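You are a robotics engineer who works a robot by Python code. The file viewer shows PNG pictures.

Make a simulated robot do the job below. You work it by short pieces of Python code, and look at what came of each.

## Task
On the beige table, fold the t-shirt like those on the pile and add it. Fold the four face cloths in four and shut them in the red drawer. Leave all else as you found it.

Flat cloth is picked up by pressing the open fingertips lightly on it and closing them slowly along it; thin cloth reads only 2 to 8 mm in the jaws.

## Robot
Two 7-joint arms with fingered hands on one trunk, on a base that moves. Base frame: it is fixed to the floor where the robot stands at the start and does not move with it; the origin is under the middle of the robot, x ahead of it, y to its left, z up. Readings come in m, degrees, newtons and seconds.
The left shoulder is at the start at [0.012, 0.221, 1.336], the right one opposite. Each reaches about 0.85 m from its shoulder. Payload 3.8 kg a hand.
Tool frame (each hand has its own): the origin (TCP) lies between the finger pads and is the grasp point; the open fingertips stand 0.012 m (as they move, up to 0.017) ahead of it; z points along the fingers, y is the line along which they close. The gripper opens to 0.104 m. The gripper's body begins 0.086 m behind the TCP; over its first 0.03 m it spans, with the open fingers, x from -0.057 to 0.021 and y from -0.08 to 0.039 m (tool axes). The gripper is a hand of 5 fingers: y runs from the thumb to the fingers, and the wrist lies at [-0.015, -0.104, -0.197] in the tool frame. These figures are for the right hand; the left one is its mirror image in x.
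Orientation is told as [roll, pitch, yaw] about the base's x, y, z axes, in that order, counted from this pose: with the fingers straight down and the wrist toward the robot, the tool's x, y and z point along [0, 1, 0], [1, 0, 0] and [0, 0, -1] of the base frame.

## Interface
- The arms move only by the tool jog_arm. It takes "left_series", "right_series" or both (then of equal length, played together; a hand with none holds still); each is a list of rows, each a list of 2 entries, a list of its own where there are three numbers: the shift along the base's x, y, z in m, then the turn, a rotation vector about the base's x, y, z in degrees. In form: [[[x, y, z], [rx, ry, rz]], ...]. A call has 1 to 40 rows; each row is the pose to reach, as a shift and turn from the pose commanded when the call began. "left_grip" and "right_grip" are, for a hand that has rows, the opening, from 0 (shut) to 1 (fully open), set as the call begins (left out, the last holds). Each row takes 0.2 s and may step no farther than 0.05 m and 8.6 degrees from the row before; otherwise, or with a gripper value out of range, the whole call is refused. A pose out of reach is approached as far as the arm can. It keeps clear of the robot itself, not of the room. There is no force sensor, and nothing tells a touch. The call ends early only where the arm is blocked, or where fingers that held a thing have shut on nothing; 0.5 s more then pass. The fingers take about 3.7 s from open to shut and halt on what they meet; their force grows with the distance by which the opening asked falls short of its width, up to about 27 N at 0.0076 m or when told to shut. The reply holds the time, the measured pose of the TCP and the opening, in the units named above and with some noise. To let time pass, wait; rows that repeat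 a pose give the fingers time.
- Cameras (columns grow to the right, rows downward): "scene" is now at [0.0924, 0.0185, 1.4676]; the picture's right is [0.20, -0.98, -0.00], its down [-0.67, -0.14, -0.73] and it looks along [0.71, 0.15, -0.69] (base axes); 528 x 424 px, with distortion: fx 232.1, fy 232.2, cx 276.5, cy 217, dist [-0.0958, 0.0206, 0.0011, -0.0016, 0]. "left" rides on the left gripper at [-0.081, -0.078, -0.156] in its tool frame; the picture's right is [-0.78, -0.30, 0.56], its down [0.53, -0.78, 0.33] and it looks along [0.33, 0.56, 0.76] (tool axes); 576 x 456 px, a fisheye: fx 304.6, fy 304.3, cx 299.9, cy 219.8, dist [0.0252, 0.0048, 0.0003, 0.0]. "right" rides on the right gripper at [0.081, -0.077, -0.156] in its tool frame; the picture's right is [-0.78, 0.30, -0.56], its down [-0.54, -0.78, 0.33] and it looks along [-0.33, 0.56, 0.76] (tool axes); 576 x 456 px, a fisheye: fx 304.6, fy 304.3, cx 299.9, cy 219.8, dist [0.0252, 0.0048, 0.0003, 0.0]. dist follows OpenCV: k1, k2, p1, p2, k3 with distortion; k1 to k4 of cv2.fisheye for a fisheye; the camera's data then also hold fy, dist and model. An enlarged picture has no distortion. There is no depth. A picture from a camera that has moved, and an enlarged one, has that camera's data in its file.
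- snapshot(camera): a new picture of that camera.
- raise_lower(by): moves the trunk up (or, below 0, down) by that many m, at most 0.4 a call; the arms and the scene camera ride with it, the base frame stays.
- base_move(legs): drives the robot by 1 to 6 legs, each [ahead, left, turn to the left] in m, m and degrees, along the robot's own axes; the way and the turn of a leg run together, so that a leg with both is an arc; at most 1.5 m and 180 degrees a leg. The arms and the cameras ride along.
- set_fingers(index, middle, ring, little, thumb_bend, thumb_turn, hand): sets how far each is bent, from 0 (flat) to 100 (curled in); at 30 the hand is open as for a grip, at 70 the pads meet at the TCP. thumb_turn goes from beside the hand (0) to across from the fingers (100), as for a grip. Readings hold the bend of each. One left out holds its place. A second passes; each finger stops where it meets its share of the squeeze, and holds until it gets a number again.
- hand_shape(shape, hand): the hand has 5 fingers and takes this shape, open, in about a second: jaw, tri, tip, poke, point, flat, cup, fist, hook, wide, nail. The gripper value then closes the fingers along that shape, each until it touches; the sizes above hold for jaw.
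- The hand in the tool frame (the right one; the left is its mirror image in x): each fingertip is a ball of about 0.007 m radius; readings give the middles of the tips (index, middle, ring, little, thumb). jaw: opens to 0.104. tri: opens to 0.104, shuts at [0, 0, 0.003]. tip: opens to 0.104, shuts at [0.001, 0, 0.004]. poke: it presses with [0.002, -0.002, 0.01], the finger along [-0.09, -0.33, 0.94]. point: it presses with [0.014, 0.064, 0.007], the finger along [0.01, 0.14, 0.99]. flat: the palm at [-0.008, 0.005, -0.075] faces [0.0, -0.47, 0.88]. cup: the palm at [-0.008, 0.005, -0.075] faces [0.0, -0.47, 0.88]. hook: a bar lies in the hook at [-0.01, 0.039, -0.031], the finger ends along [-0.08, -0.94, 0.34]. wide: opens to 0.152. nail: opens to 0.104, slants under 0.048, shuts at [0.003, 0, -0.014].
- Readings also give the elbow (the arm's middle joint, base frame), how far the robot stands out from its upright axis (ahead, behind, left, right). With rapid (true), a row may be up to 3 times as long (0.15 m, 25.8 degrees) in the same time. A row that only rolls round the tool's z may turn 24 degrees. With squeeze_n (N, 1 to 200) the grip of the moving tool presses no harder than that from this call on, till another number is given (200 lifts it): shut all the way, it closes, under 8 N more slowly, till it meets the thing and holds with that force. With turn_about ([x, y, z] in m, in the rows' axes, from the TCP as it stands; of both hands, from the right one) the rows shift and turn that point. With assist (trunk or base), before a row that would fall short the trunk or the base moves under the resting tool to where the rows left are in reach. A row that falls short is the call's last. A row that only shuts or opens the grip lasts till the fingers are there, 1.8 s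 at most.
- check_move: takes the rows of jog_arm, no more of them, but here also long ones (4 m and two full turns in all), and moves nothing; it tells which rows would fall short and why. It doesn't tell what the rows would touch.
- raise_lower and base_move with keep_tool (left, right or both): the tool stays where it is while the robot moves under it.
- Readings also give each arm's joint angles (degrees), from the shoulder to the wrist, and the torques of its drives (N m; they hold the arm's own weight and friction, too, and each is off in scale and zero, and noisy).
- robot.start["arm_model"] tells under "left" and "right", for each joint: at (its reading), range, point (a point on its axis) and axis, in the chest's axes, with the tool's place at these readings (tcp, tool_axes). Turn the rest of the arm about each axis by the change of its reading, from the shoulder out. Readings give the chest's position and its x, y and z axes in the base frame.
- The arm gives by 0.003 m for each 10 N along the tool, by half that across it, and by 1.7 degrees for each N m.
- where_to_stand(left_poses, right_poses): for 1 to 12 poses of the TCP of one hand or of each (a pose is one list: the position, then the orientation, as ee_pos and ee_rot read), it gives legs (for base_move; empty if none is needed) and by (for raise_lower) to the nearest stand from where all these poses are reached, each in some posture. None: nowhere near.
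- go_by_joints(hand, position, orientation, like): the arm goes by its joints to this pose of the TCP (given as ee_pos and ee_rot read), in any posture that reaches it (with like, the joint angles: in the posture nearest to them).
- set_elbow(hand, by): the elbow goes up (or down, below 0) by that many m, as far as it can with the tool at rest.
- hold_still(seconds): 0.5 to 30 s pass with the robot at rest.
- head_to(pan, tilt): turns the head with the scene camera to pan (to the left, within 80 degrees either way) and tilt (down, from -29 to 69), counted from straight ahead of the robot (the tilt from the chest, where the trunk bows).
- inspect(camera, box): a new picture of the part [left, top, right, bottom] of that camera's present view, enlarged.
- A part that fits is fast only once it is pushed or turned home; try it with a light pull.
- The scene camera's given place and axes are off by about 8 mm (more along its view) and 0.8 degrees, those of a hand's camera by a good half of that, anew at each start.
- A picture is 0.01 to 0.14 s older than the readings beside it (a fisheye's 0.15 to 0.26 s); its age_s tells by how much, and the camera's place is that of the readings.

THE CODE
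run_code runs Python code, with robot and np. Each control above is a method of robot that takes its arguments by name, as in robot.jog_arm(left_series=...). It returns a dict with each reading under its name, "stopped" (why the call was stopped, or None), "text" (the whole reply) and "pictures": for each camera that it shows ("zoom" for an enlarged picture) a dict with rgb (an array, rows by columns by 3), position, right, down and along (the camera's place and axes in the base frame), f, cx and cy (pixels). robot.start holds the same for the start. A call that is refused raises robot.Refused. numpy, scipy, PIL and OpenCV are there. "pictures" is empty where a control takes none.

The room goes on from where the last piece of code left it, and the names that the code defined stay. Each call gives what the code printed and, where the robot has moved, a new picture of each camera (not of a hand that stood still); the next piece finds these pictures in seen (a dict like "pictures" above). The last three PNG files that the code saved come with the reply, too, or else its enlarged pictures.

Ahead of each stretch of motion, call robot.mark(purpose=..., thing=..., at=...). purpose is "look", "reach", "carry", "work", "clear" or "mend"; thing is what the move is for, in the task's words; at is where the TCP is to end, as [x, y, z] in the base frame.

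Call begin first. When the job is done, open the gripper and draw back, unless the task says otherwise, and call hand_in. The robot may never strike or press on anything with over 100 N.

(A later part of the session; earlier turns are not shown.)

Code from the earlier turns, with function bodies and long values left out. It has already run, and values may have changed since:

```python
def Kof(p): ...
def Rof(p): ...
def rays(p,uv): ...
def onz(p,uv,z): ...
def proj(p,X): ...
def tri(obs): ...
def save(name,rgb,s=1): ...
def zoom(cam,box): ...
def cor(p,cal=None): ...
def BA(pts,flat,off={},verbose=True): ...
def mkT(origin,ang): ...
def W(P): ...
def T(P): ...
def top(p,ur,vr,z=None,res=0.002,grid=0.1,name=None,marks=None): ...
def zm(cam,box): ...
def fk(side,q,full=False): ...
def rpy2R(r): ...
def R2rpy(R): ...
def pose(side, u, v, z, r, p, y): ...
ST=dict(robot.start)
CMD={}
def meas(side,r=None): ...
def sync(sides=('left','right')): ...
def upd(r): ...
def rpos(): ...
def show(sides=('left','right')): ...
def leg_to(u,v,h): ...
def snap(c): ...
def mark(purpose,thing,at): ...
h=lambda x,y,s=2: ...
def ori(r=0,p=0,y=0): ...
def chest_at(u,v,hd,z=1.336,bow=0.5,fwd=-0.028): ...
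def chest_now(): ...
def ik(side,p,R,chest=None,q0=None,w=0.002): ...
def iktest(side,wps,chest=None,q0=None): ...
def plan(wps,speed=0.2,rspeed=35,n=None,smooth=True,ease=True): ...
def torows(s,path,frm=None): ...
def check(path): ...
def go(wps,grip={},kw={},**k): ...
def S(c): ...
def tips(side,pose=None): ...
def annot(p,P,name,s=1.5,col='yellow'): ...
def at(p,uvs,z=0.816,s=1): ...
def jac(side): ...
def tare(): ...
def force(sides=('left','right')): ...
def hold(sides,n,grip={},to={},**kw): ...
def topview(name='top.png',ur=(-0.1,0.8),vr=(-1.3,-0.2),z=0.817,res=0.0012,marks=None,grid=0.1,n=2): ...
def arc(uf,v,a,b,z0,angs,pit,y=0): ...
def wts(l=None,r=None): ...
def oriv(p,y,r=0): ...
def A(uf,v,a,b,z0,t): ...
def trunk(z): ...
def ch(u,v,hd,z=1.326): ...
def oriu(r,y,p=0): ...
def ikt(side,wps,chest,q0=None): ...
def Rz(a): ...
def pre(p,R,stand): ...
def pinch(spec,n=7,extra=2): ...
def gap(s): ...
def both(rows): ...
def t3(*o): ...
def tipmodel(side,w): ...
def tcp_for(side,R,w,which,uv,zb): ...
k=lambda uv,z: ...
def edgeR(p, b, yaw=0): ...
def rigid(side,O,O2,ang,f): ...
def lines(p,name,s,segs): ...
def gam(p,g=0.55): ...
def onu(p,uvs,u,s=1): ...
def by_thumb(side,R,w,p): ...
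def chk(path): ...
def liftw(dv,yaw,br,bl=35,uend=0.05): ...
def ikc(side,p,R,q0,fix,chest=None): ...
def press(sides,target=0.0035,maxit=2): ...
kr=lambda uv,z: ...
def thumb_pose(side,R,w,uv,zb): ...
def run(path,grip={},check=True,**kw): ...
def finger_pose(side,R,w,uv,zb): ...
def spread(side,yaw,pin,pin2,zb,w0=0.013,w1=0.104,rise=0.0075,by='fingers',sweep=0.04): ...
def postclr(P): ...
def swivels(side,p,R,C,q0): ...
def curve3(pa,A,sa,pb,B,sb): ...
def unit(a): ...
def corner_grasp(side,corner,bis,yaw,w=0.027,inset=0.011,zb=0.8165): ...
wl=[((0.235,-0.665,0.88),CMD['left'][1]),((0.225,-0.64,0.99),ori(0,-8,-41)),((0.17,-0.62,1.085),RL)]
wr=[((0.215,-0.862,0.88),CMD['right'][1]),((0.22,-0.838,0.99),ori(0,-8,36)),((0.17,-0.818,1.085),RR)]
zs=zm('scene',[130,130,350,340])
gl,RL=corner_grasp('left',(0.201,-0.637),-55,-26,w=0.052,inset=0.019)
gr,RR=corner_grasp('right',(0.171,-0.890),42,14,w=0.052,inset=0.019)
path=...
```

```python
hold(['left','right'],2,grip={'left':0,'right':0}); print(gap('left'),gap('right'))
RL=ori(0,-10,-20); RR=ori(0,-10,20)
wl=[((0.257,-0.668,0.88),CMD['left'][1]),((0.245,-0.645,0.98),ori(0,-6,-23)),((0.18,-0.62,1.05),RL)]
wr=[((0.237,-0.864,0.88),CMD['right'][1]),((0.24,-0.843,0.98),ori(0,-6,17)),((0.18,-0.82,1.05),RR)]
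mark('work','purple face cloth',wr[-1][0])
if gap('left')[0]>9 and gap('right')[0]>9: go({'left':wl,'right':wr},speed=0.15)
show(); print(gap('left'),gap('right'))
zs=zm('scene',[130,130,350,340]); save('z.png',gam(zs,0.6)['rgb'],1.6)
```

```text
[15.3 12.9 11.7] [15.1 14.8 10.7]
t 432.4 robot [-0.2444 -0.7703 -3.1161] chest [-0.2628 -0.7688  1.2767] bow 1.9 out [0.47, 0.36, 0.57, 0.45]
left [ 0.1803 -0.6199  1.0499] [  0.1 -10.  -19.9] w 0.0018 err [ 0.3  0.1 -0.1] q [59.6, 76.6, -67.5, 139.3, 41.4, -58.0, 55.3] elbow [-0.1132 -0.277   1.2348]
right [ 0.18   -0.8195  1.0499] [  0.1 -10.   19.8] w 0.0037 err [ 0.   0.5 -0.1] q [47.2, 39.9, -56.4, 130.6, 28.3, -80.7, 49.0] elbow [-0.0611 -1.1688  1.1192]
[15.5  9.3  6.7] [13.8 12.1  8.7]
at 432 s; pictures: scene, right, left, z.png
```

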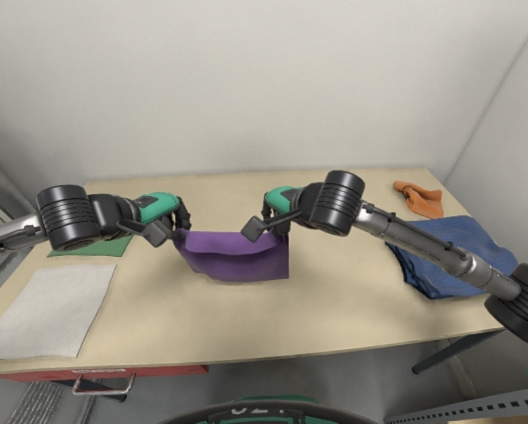

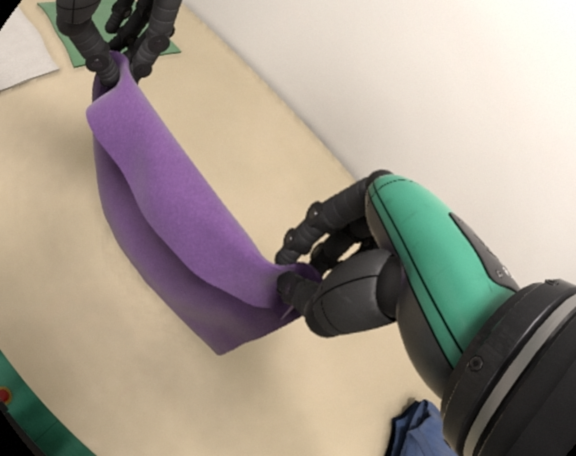

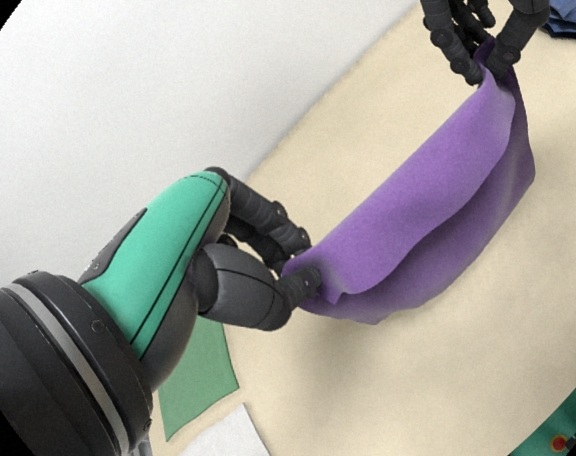

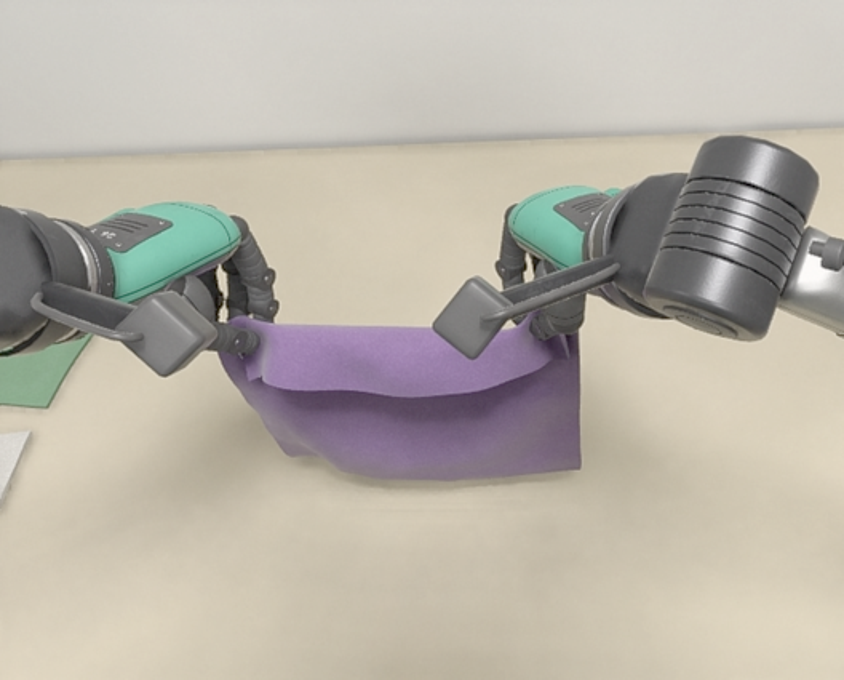

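```python
zs=zm('scene',[130,130,350,340]); pR=snap('right'); pL=snap('left')
print('left low',t3((zs,290,456,1.6),(pL,378,324,1)))
print('right low',t3((zs,580,469,1.6),(pR,220,353,1),(pL,535,175,1)))
save('z.png',gam(zm('scene',[160,215,300,305]),0.55)['rgb'],1.7)
save('left.png',gam(zm('left',[270,200,470,360]),0.55)['rgb'],1.4)
```

```text
left low (array([ 0.2035, -0.6035,  0.8673]), [0.0024, 0.0024])
right low (array([ 0.1686, -0.8486,  0.875 ]), [0.004, 0.0034, 0.0024])
at 436 s; pictures: z.png, left.png
```

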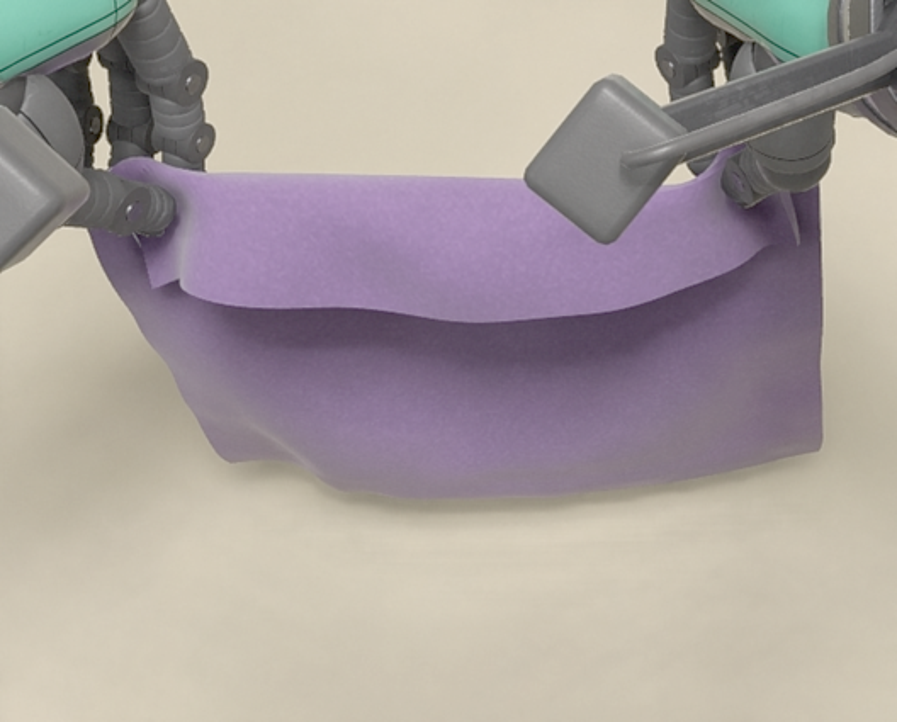

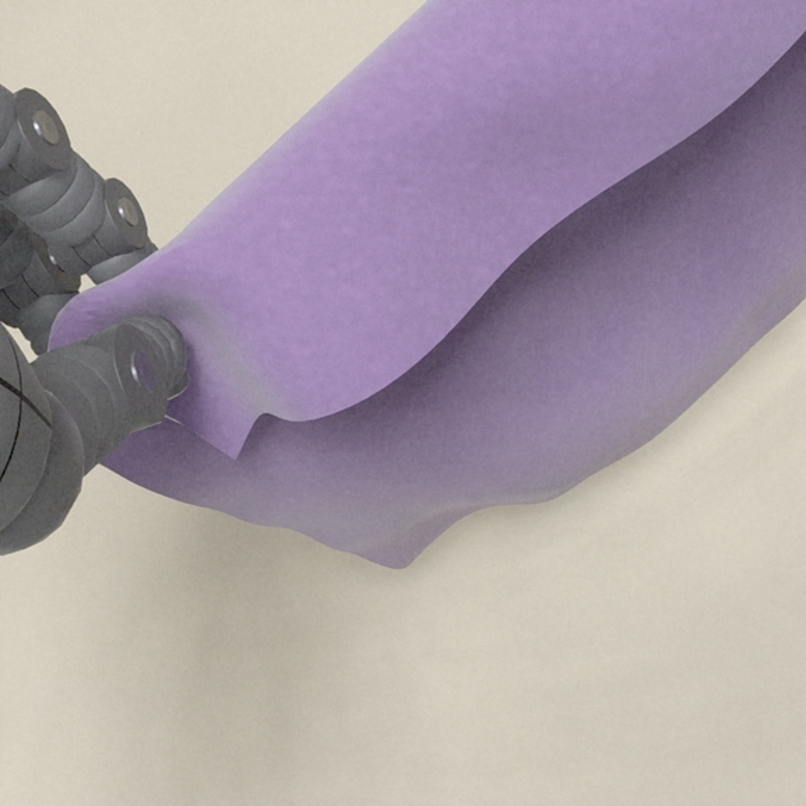

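```python
wl=[((0.172,-0.62,1.015),RL),((0.215,-0.62,0.975),RL),((0.28,-0.62,0.92),ori(0,-6,-18)),((0.325,-0.62,0.878),ori(0,-2,-17))]
wr=[((0.172,-0.82,1.015),RR),((0.215,-0.82,0.975),RR),((0.28,-0.82,0.92),ori(0,-6,18)),((0.325,-0.82,0.878),ori(0,-2,17))]
mark('work','purple face cloth',wr[-1][0])
go({'left':wl,'right':wr},speed=0.12)
show(); print(gap('left'),gap('right'))
topview(vr=(-0.95,-0.5),ur=(0.08,0.5),res=0.0006,n=1,z=0.817,grid=0.05)
```

```text
t 438.7 robot [-0.2444 -0.7703 -3.1161] chest [-0.2629 -0.7687  1.2762] bow 1.9 out [0.62, 0.36, 0.49, 0.38]
left [ 0.3256 -0.6201  0.878 ] [ -0.2  -1.9 -17. ] w 0.0016 err [ 0.6 -0.1 -0. ] q [57.3, 47.0, -77.0, 89.7, 41.7, -44.7, 41.3] elbow [-0.0176 -0.3651  1.1561]
right [ 0.3249 -0.8198  0.878 ] [-0.2 -2.  17. ] w 0.0014 err [-0.1  0.2 -0. ] q [50.0, 21.9, -64.4, 79.3, 29.2, -55.7, 36.1] elbow [-0.0216 -1.0862  1.0971]
[12.7  8.1  5.5] [15.  13.2  7.1]
at 439 s; pictures: scene, right, left, top.png
```

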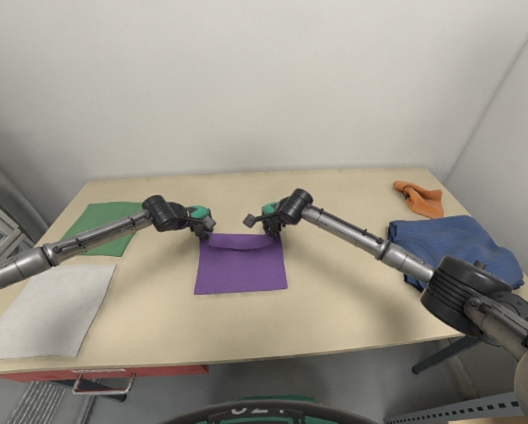

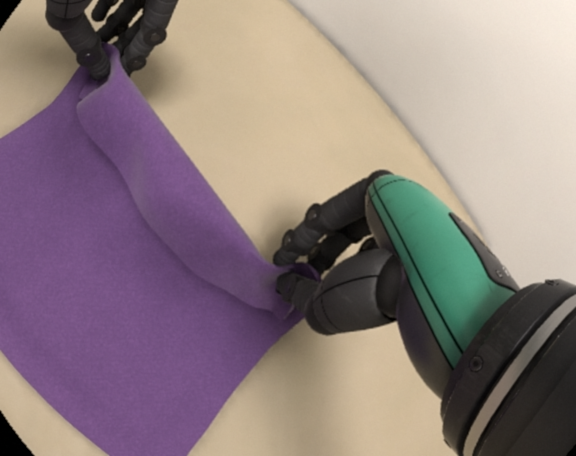

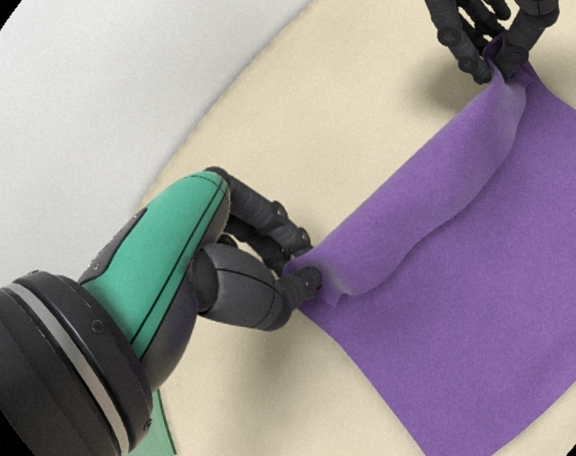

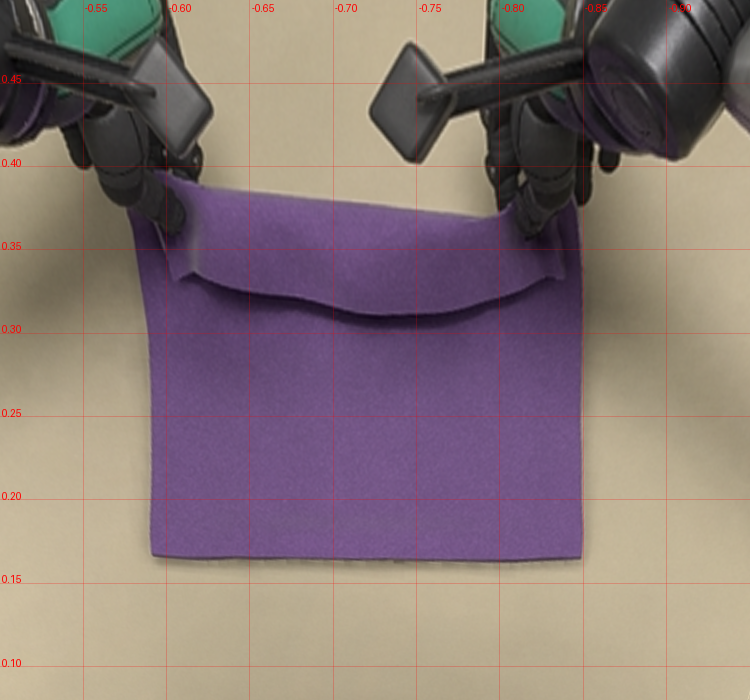

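```python
RL=ori(0,3,-17); RR=ori(0,3,17)
wl=[((0.30,-0.62,0.885),RL),((0.262,-0.62,0.87),RL),((0.238,-0.62,0.843),RL)]
wr=[((0.30,-0.82,0.885),RR),((0.262,-0.82,0.87),RR),((0.238,-0.82,0.843),RR)]
mark('work','purple face cloth',wr[-1][0])
go({'left':wl,'right':wr},speed=0.1)
show(); print(gap('left'),gap('right'))
topview(vr=(-0.95,-0.5),ur=(0.08,0.5),res=0.0006,n=1,z=0.817,grid=0.05)
```

```text
t 440.8 robot [-0.2444 -0.7703 -3.1161] chest [-0.263  -0.7685  1.2761] bow 1.9 out [0.54, 0.36, 0.51, 0.41]
left [ 0.238  -0.6195  0.8429] [  0.   3. -17.] w 0.0016 err [-0.   0.5 -0.1] q [51.4, 53.7, -79.8, 103.3, 34.3, -48.7, 51.0] elbow [-0.0486 -0.3399  1.1519]
right [ 0.2376 -0.8196  0.8432] [ 0.1  2.9 17. ] w 0.0 err [-0.4  0.4  0.2] q [42.7, 28.5, -67.6, 93.9, 25.0, -61.5, 44.0] elbow [-0.0557 -1.1154  1.078 ]
[12.7  8.1  5.5] [14.7 11.   7. ]
at 441 s; pictures: scene, right, left, top.png
```

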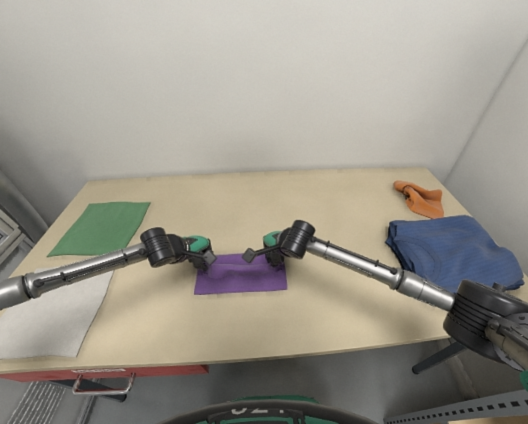

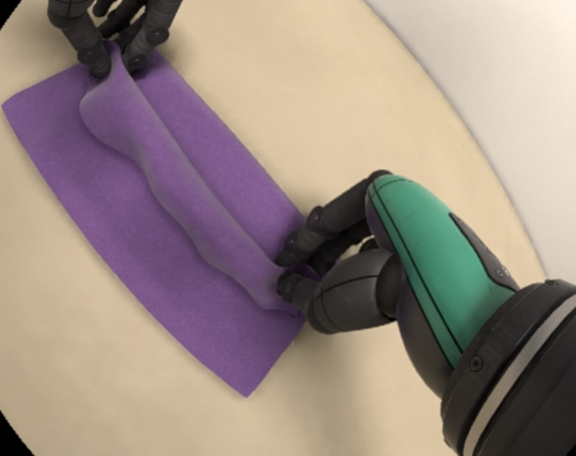

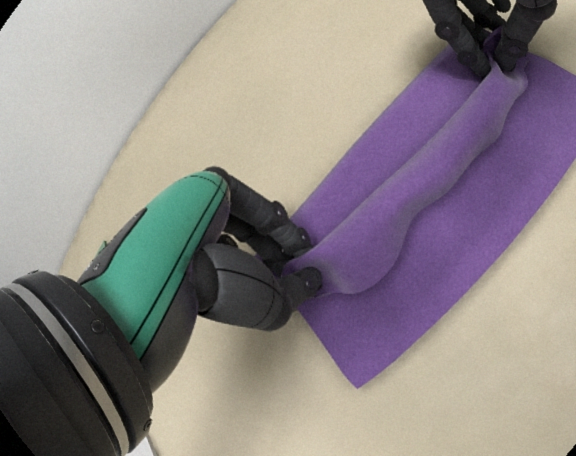

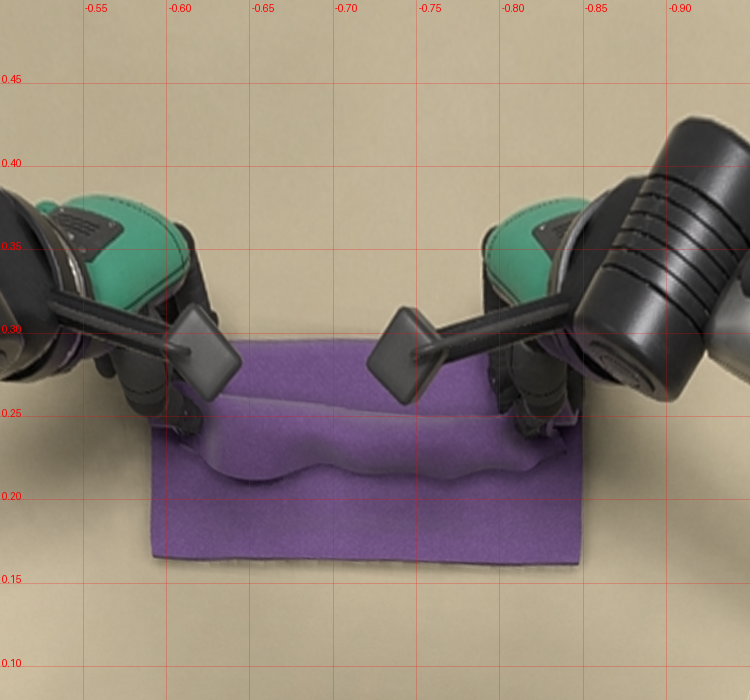

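```python
def unpinch(sides,w1,z,pitch=0,lift=0.04):
    N=int(round(w1/0.0056)); path={}
    for s in sides:
        p,R=CMD[s]; yaw=np.degrees(np.arctan2(R[1,1],R[0,1])); R2=ori(0,pitch,yaw); y=np.r_[unit(yaw),0]
        L=[(np.r_[(p-y*(w1/2)*i/N)[:2],z],R2) for i in range(0,N+1)]
        L+=[(L[-1][0]+[0,0,0.012],R2),(L[-1][0]+[0,0,lift],R2)]; path[s]=L
    return path
go({'left':[((0.24,-0.62,0.834),ori(0,0,-17))],'right':[((0.24,-0.82,0.834),ori(0,0,17))]},n=1)
path=unpinch(['left','right'],0.05,0.834,lift=0.05)
mark('clear','purple face cloth',path['right'][-1][0])
run(path,grip={'left':0.48,'right':0.48})
show()
topview(vr=(-0.95,-0.5),ur=(0.08,0.5),res=0.0006,n=1,z=0.82,grid=0.05)
```

```text
t 445.1 robot [-0.2445 -0.7703 -3.1161] chest [-0.263  -0.7688  1.2761] bow 1.9 out [0.53, 0.36, 0.53, 0.43]
left [ 0.2163 -0.6124  0.8836] [  0.    0.1 -17. ] w 0.0499 err [ 0.2  0.2 -0.4] q [51.9, 61.1, -78.7, 114.6, 32.1, -50.9, 54.9] elbow [-0.0696 -0.3154  1.1719]
right [ 0.2161 -0.8269  0.8842] [ 0.   0.1 17. ] w 0.0347 err [-0.   0.4  0.2] q [41.2, 33.9, -65.3, 105.9, 23.3, -66.1, 46.6] elbow [-0.069  -1.1402  1.084 ]
at 445 s; pictures: scene, right, left, top.png
```

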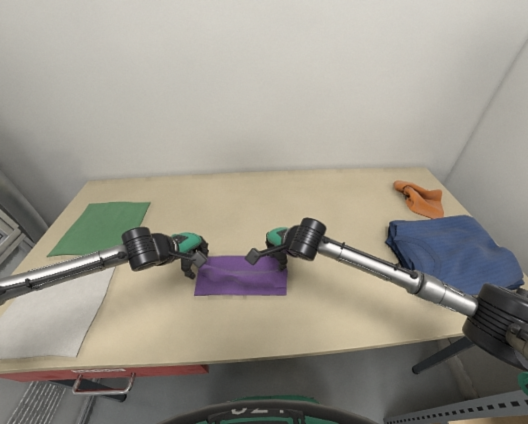

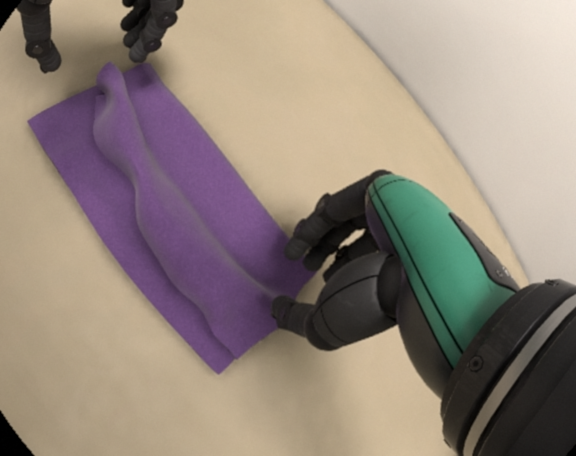

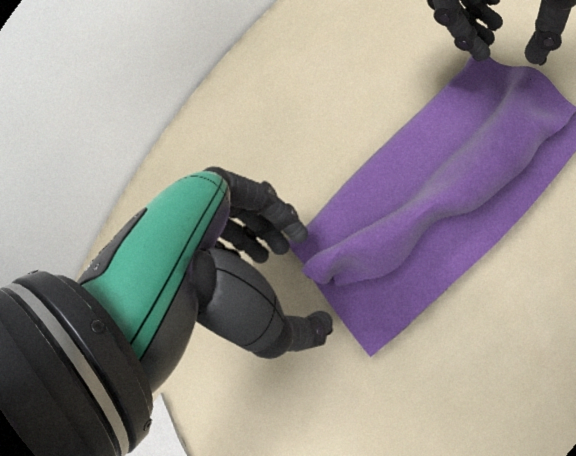

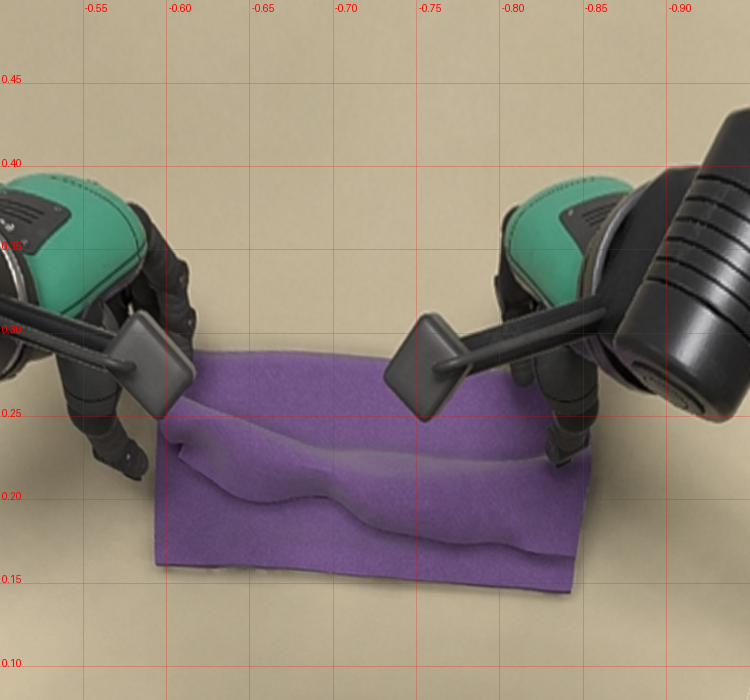

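```python
zL=zm('left',[280,200,450,370]); save('left.png',gam(zL,0.65)['rgb'],1.5)
zR=zm('right',[20,50,330,390]); save('right.png',gam(zR,0.65)['rgb'],1.5)
zs=zm('scene',[185,235,300,310]); save('z.png',gam(zs,0.65)['rgb'],1.7)
```

```text
at 445 s; pictures: left.png, right.png, z.png
```

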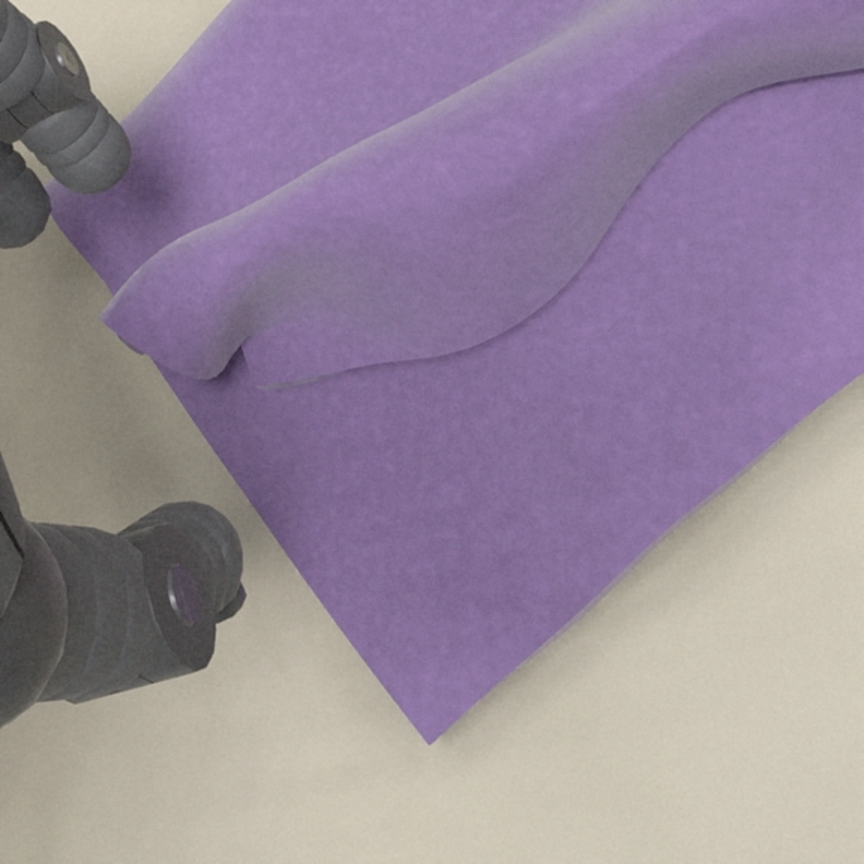

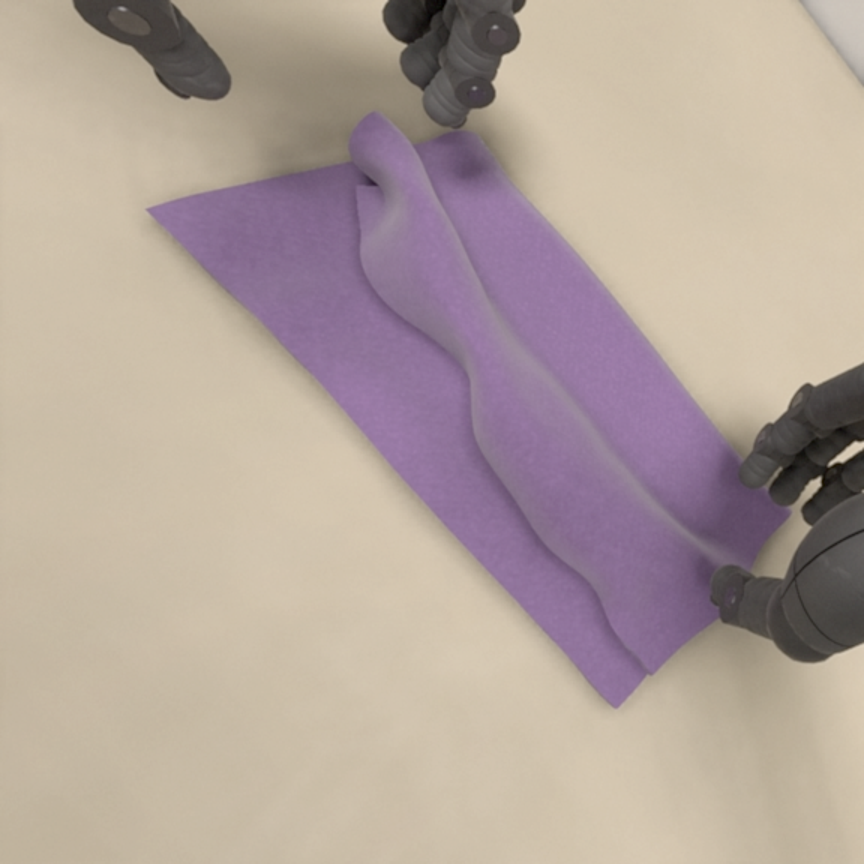

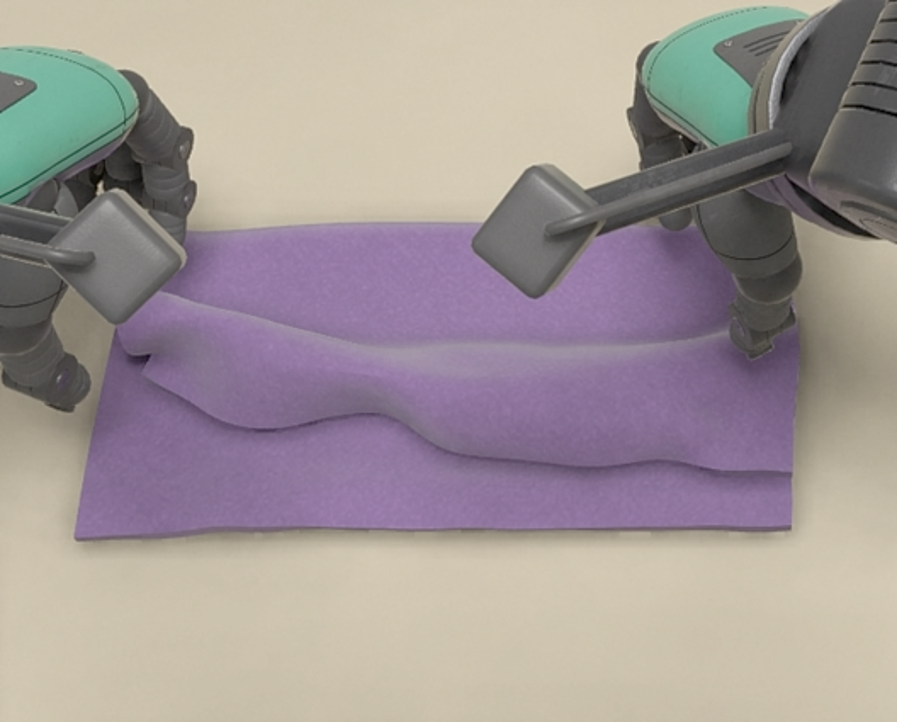

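```python
pL=snap('left'); pR=snap('right')
top([pL],(0.1,0.35),(-0.9,-0.55),0.828,res=0.0005,name='top.png',grid=0.05)
top([pR],(0.1,0.35),(-0.9,-0.55),0.828,res=0.0005,name='top2.png',grid=0.05)
print(t3((zL,105,320,1.5),(zR,378,113,1.5)), t3((zL,50,195,1.5),(zR,478,135,1.5)))
```

```text
(array([ 0.237 , -0.6051,  0.8532]), [0.0001, 0.0001]) (array([ 0.2881, -0.6018,  0.8244]), [0.0012, 0.0012])
at 445 s; pictures: top.png, top2.png
```

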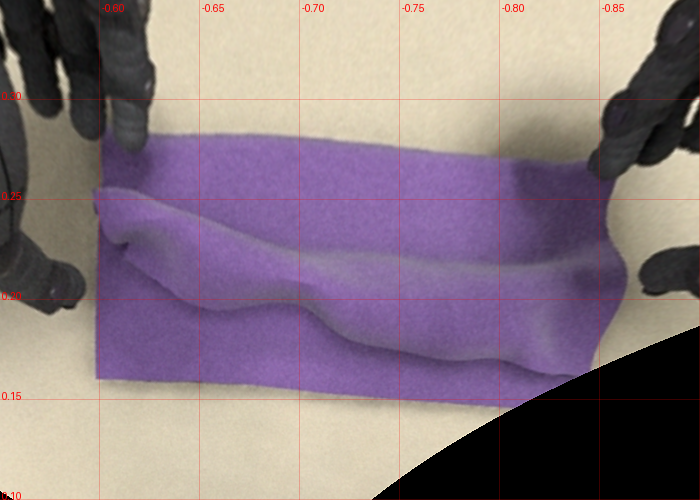

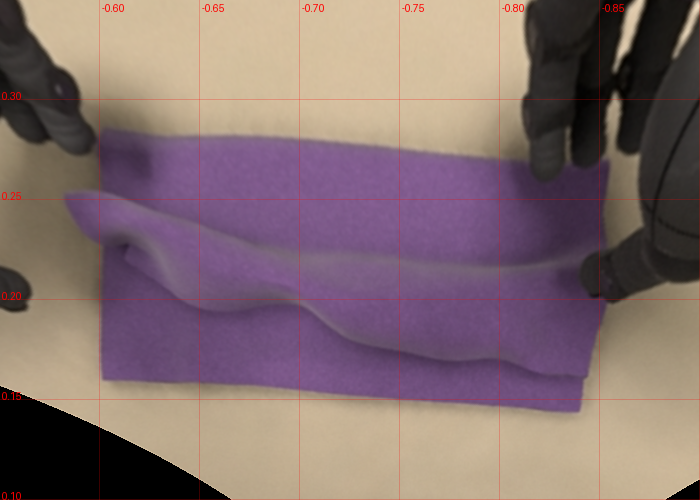

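```python
def straddle_pose(side,yaw,fing_uv,w,pitch=10,zb=0.8165):
    R=ori(0,pitch,yaw); return finger_pose(side,R,w,fing_uv,zb),R
gl,RL=straddle_pose('left',-24,(0.299,-0.645),0.032); gr,RR=straddle_pose('right',17,(0.285,-0.813),0.032)
print(gl+tipmodel('left',0.032)@RL.T, gr+tipmodel('right',0.032)@RR.T)
path=plan({'left':[(gl+[0,0,0.045],RL),(gl+[0,0,0.012],RL),(gl,RL)],'right':[(gr+[0,0,0.045],RR),(gr+[0,0,0.012],RR),(gr,RR)]},speed=0.11)
mark('mend','purple face cloth',gr)
run(path,grip={'left':0.31,'right':0.31})
show(); print(tips('left'),tips('right'))
for s in ['left','right']:
    save(s+'.png',gam(zm(s,[200,170,420,390]),0.7)['rgb'],1.0)
```

```text
[[ 0.2955 -0.6528  0.8235]
 [ 0.3025 -0.6372  0.8235]
 [ 0.3107 -0.6228  0.8273]
 [ 0.32   -0.61    0.8399]
 [ 0.2559 -0.6285  0.8326]] [[ 0.2825 -0.8049  0.8235]
 [ 0.2875 -0.8211  0.8235]
 [ 0.2939 -0.8364  0.8273]
 [ 0.3015 -0.8503  0.8399]
 [ 0.2402 -0.8241  0.8326]]
t 447.2 robot [-0.2444 -0.7703 -3.1161] chest [-0.2643 -0.7687  1.2769] bow 1.8 out [0.59, 0.36, 0.47, 0.38]
left [ 0.2783 -0.6381  0.8333] [ -0.1   9.8 -24.2] w 0.0315 err [0.4 0.2 1.9] q [57.0, 42.6, -80.1, 86.1, 51.7, -49.9, 29.9] elbow [-0.009  -0.3831  1.1461]
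right [ 0.263  -0.8158  0.8332] [-0.   9.8 17.1] w 0.0315 err [-0.3  1.2  1.8] q [47.3, 21.1, -66.9, 80.2, 33.6, -63.6, 35.9] elbow [-0.0292 -1.0813  1.0861]
[[ 0.2952 -0.6523  0.8267]
 [ 0.3023 -0.6372  0.8251]
 [ 0.3105 -0.6236  0.828 ]
 [ 0.3215 -0.6101  0.8406]
 [ 0.256  -0.6282  0.8344]] [[ 0.2808 -0.8037  0.826 ]
 [ 0.2875 -0.8195  0.825 ]
 [ 0.2938 -0.8346  0.8292]
 [ 0.3018 -0.8473  0.8411]
 [ 0.2406 -0.823   0.8345]]
at 447 s; pictures: scene, right, left, left.png, right.png
```

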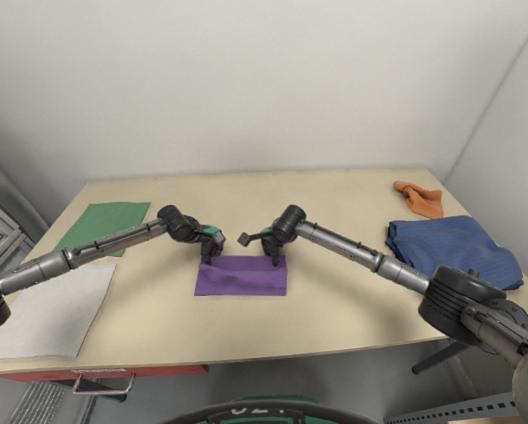

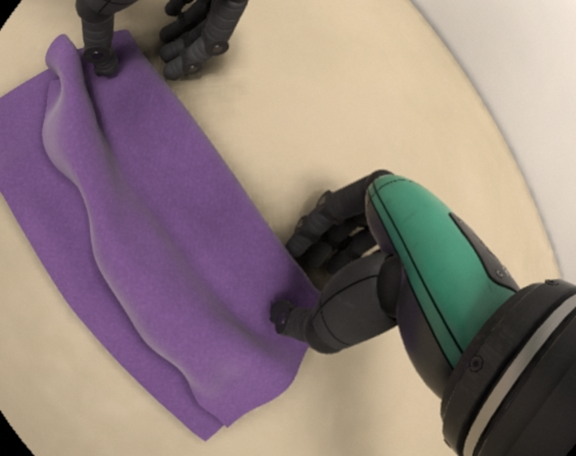

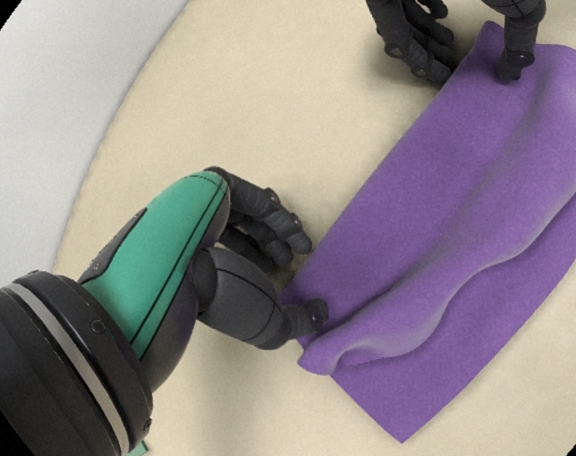

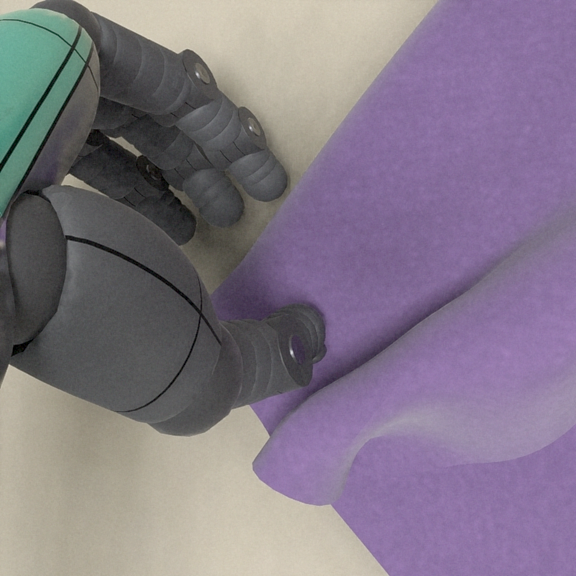

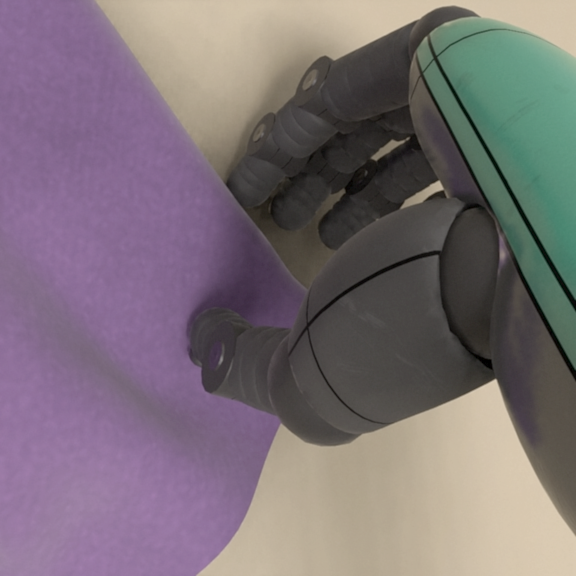

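```python
def scoop(spec,w0,dz=0.009,maxang=24,extra=2):
    """spec: side:(yaw, thumb xyz). close with the thumb still, the fingers staying on the table"""
    N=int(np.ceil((w0-0.008)/0.0056)); path={}
    for s,(yaw,th) in spec.items():
        L=[]
        for i in range(1,N+1+extra):
            w=max(0.008,w0-0.0056*i); an=min(maxang,np.degrees(np.arcsin(min(1,(dz-0.001)/(w+0.015))))+1); R=ori(0,an,yaw); L.append((by_thumb(s,R,w,th),R))
        path[s]=L
    return path
path=scoop({'left':(-24,(0.256,-0.6285,0.8315)),'right':(17,(0.2405,-0.824,0.8315))},0.032)
mark('mend','purple face cloth',path['right'][-1][0])
run(path,grip={'left':0,'right':0}); print(gap('left'),gap('right'))
show()
a=CMD['left'][0].copy(); b=CMD['right'][0].copy()
go({'left':[(a+[0,0.002,0.04],ori(0,12,-24))],'right':[(b+[0,-0.002,0.04],ori(0,12,17))]},speed=0.08)
print(gap('left'),gap('right'))
```

```text
[15.1 13.4 10.2] [18.1 15.5 12.3]
t 449.1 robot [-0.2444 -0.7703 -3.1161] chest [-0.2643 -0.7688  1.2771] bow 1.8 out [0.58, 0.36, 0.45, 0.36]
left [ 0.2684 -0.6347  0.832 ] [ -0.1  20.9 -23.9] w 0.0 err [ 1.2 -1.2  2.1] q [61.0, 37.6, -82.1, 78.8, 61.4, -59.6, 24.1] elbow [ 0.01  -0.406  1.152]
right [ 0.2522 -0.8181  0.8323] [-0.1 21.1 17.2] w 0.0 err [-0.1  2.3  2.4] q [50.9, 15.9, -66.3, 71.3, 42.1, -72.2, 29.9] elbow [-0.0119 -1.0568  1.096 ]
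[16.3 11.4  9.1] [16.5 12.8  8.6]
at 450 s; pictures: scene, right, left
```

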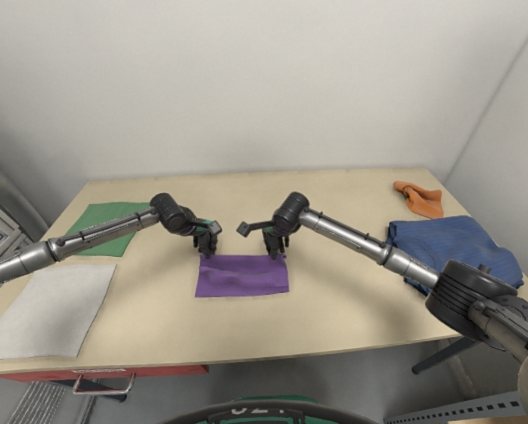

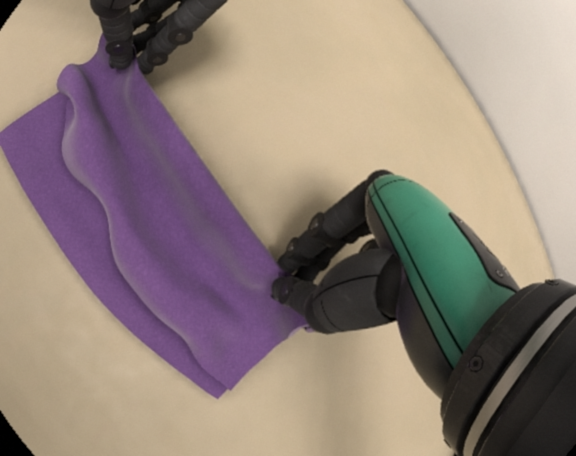

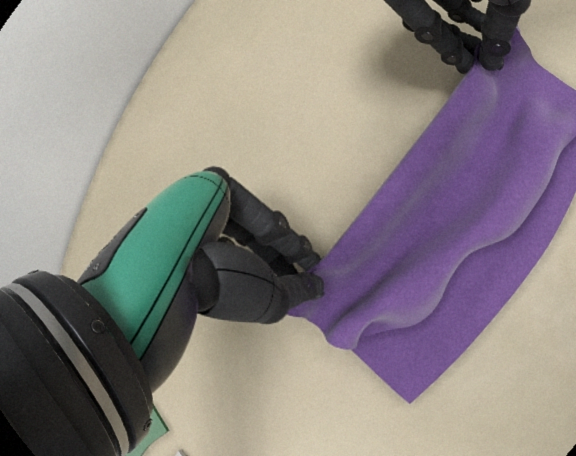

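```python
wl=[((0.235,-0.628,0.925),ori(0,2,-23)),((0.185,-0.626,0.968),ori(0,-6,-21))]
wr=[((0.228,-0.816,0.925),ori(0,2,19)),((0.185,-0.815,0.968),ori(0,-6,21))]
mark('mend','purple face cloth',wr[-1][0])
go({'left':wl,'right':wr},speed=0.14)
show(); print(gap('left'),gap('right'))
zs=zm('scene',[150,210,320,330]); save('z.png',gam(zs,0.6)['rgb'],1.6)
```

```text
t 452.2 robot [-0.2444 -0.7703 -3.1161] chest [-0.2627 -0.7687  1.2764] bow 1.9 out [0.47, 0.36, 0.56, 0.45]
left [ 0.1853 -0.6256  0.9684] [  0.1  -6.  -21. ] w 0.0 err [0.3 0.4 0.4] q [53.9, 70.3, -74.1, 131.3, 32.7, -54.0, 55.8] elbow [-0.0963 -0.2897  1.2049]
right [ 0.1845 -0.8145  0.9678] [ 0.  -5.8 21. ] w 0.0 err [-0.5  0.5 -0.2] q [43.2, 39.2, -63.0, 122.5, 24.0, -72.4, 48.3] elbow [-0.0722 -1.1636  1.1019]
[17.1 11.4  9.1] [17.2 12.8  8.6]
at 452 s; pictures: scene, right, left, z.png
```

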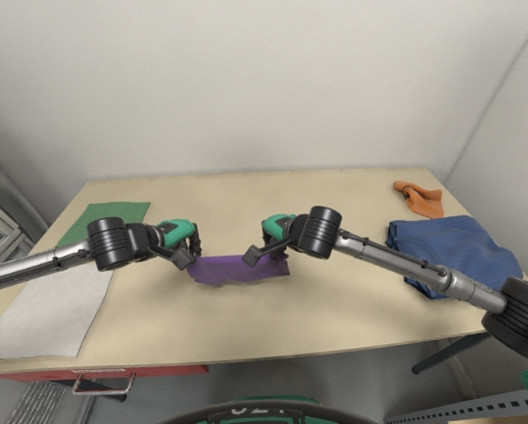

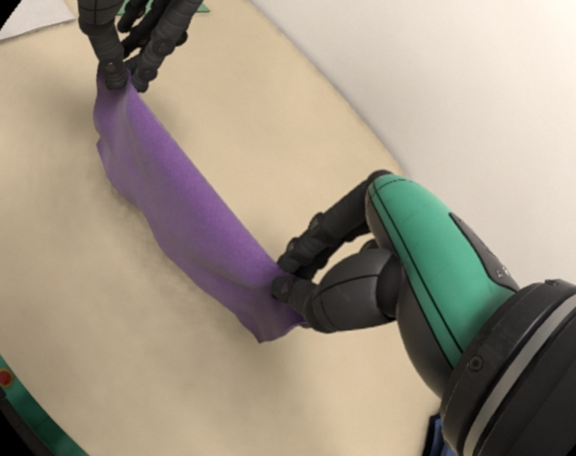

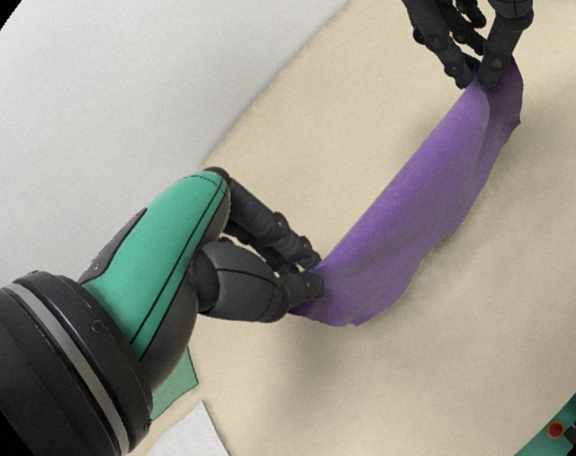

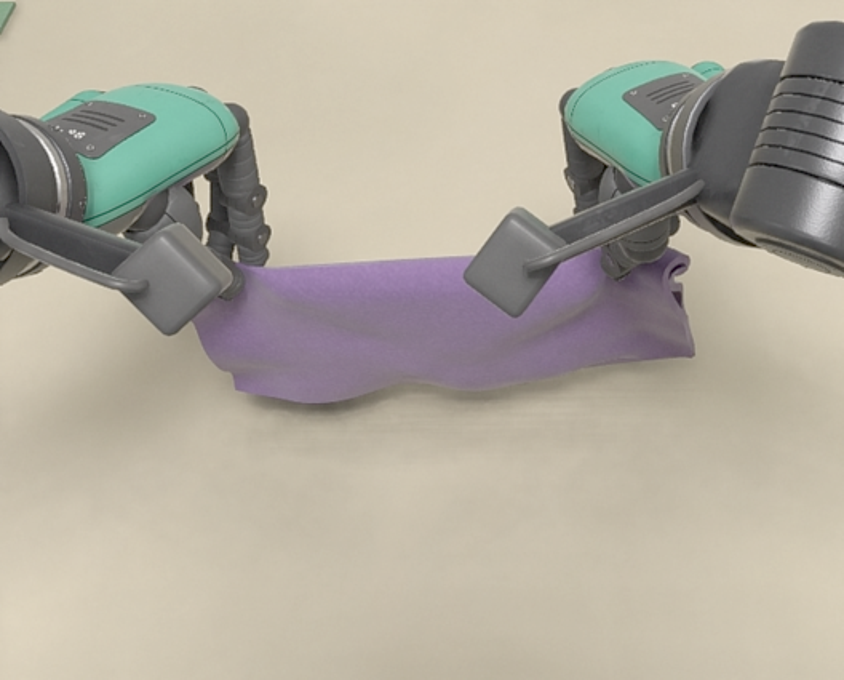

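```python
def lay_release(sides_yaw,w1=0.03,pitch=16,lift=0.05):
    path={}
    for s,yaw in sides_yaw.items():
        p,R=CMD[s]; th=p+R@tipmodel(s,0.004)[4]; L=[]; N=int(round(w1/0.0056))+1
        p_now=np.degrees(np.arcsin(-R[2,1]))
        for i in range(1,N+1):
            f=i/N; R2=ori(0,p_now+(pitch*0.6-p_now)*f,yaw); L.append((by_thumb(s,R2,0.004+(w1-0.004)*f,th+[0,0,0.002*f]),R2))
        L+=[(L[-1][0]+[0,0,0.015],R2),(L[-1][0]+[0,0,lift],R2)]; path[s]=L
    return path
wl=[((0.20,-0.626,0.935),ori(0,6,-21)),((0.245,-0.626,0.89),ori(0,14,-21)),((0.285,-0.626,0.85),ori(0,20,-21)),((0.295,-0.626,0.836),ori(0,20,-21))]
wr=[((p[0],-0.815,p[2]),ori(0,pt,21)) for (p,_),pt in zip(wl,[6,14,20,20])]
mark('work','purple face cloth',wr[-1][0])
go({'left':wl,'right':wr},speed=0.11)
print(gap('left'),gap('right'))
path=lay_release({'left':-21,'right':21})
mark('clear','purple face cloth',path['right'][-1][0])
run(path,grip={'left':0.3,'right':0.3})
show()
zs=zm('scene',[170,220,320,320]); save('z.png',gam(zs,0.6)['rgb'],1.6)
topview(vr=(-0.95,-0.5),ur=(0.08,0.45),res=0.0006,n=1,z=0.82,grid=0.05)
```

```text
[16.2 10.2  9.1] [17.7 12.4  9.2]
t 456.7 robot [-0.2445 -0.7703 -3.1161] chest [-0.2639 -0.7688  1.2768] bow 1.9 out [0.62, 0.36, 0.47, 0.36]
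left [ 0.307  -0.6297  0.8874] [  0.1   9.6 -21.1] w 0.0311 err [ 0.   0.8 -0.3] q [61.9, 43.1, -77.4, 86.1, 55.7, -55.8, 29.2] elbow [ 0.0012 -0.3816  1.165 ]
right [ 0.306  -0.8109  0.8879] [-0.2  9.7 20.9] w 0.0327 err [-0.9 -0.5  0.2] q [55.0, 17.6, -64.8, 73.9, 41.1, -66.0, 26.9] elbow [-0.0013 -1.0658  1.114 ]
at 457 s; pictures: scene, right, left, z.png, top.png
```

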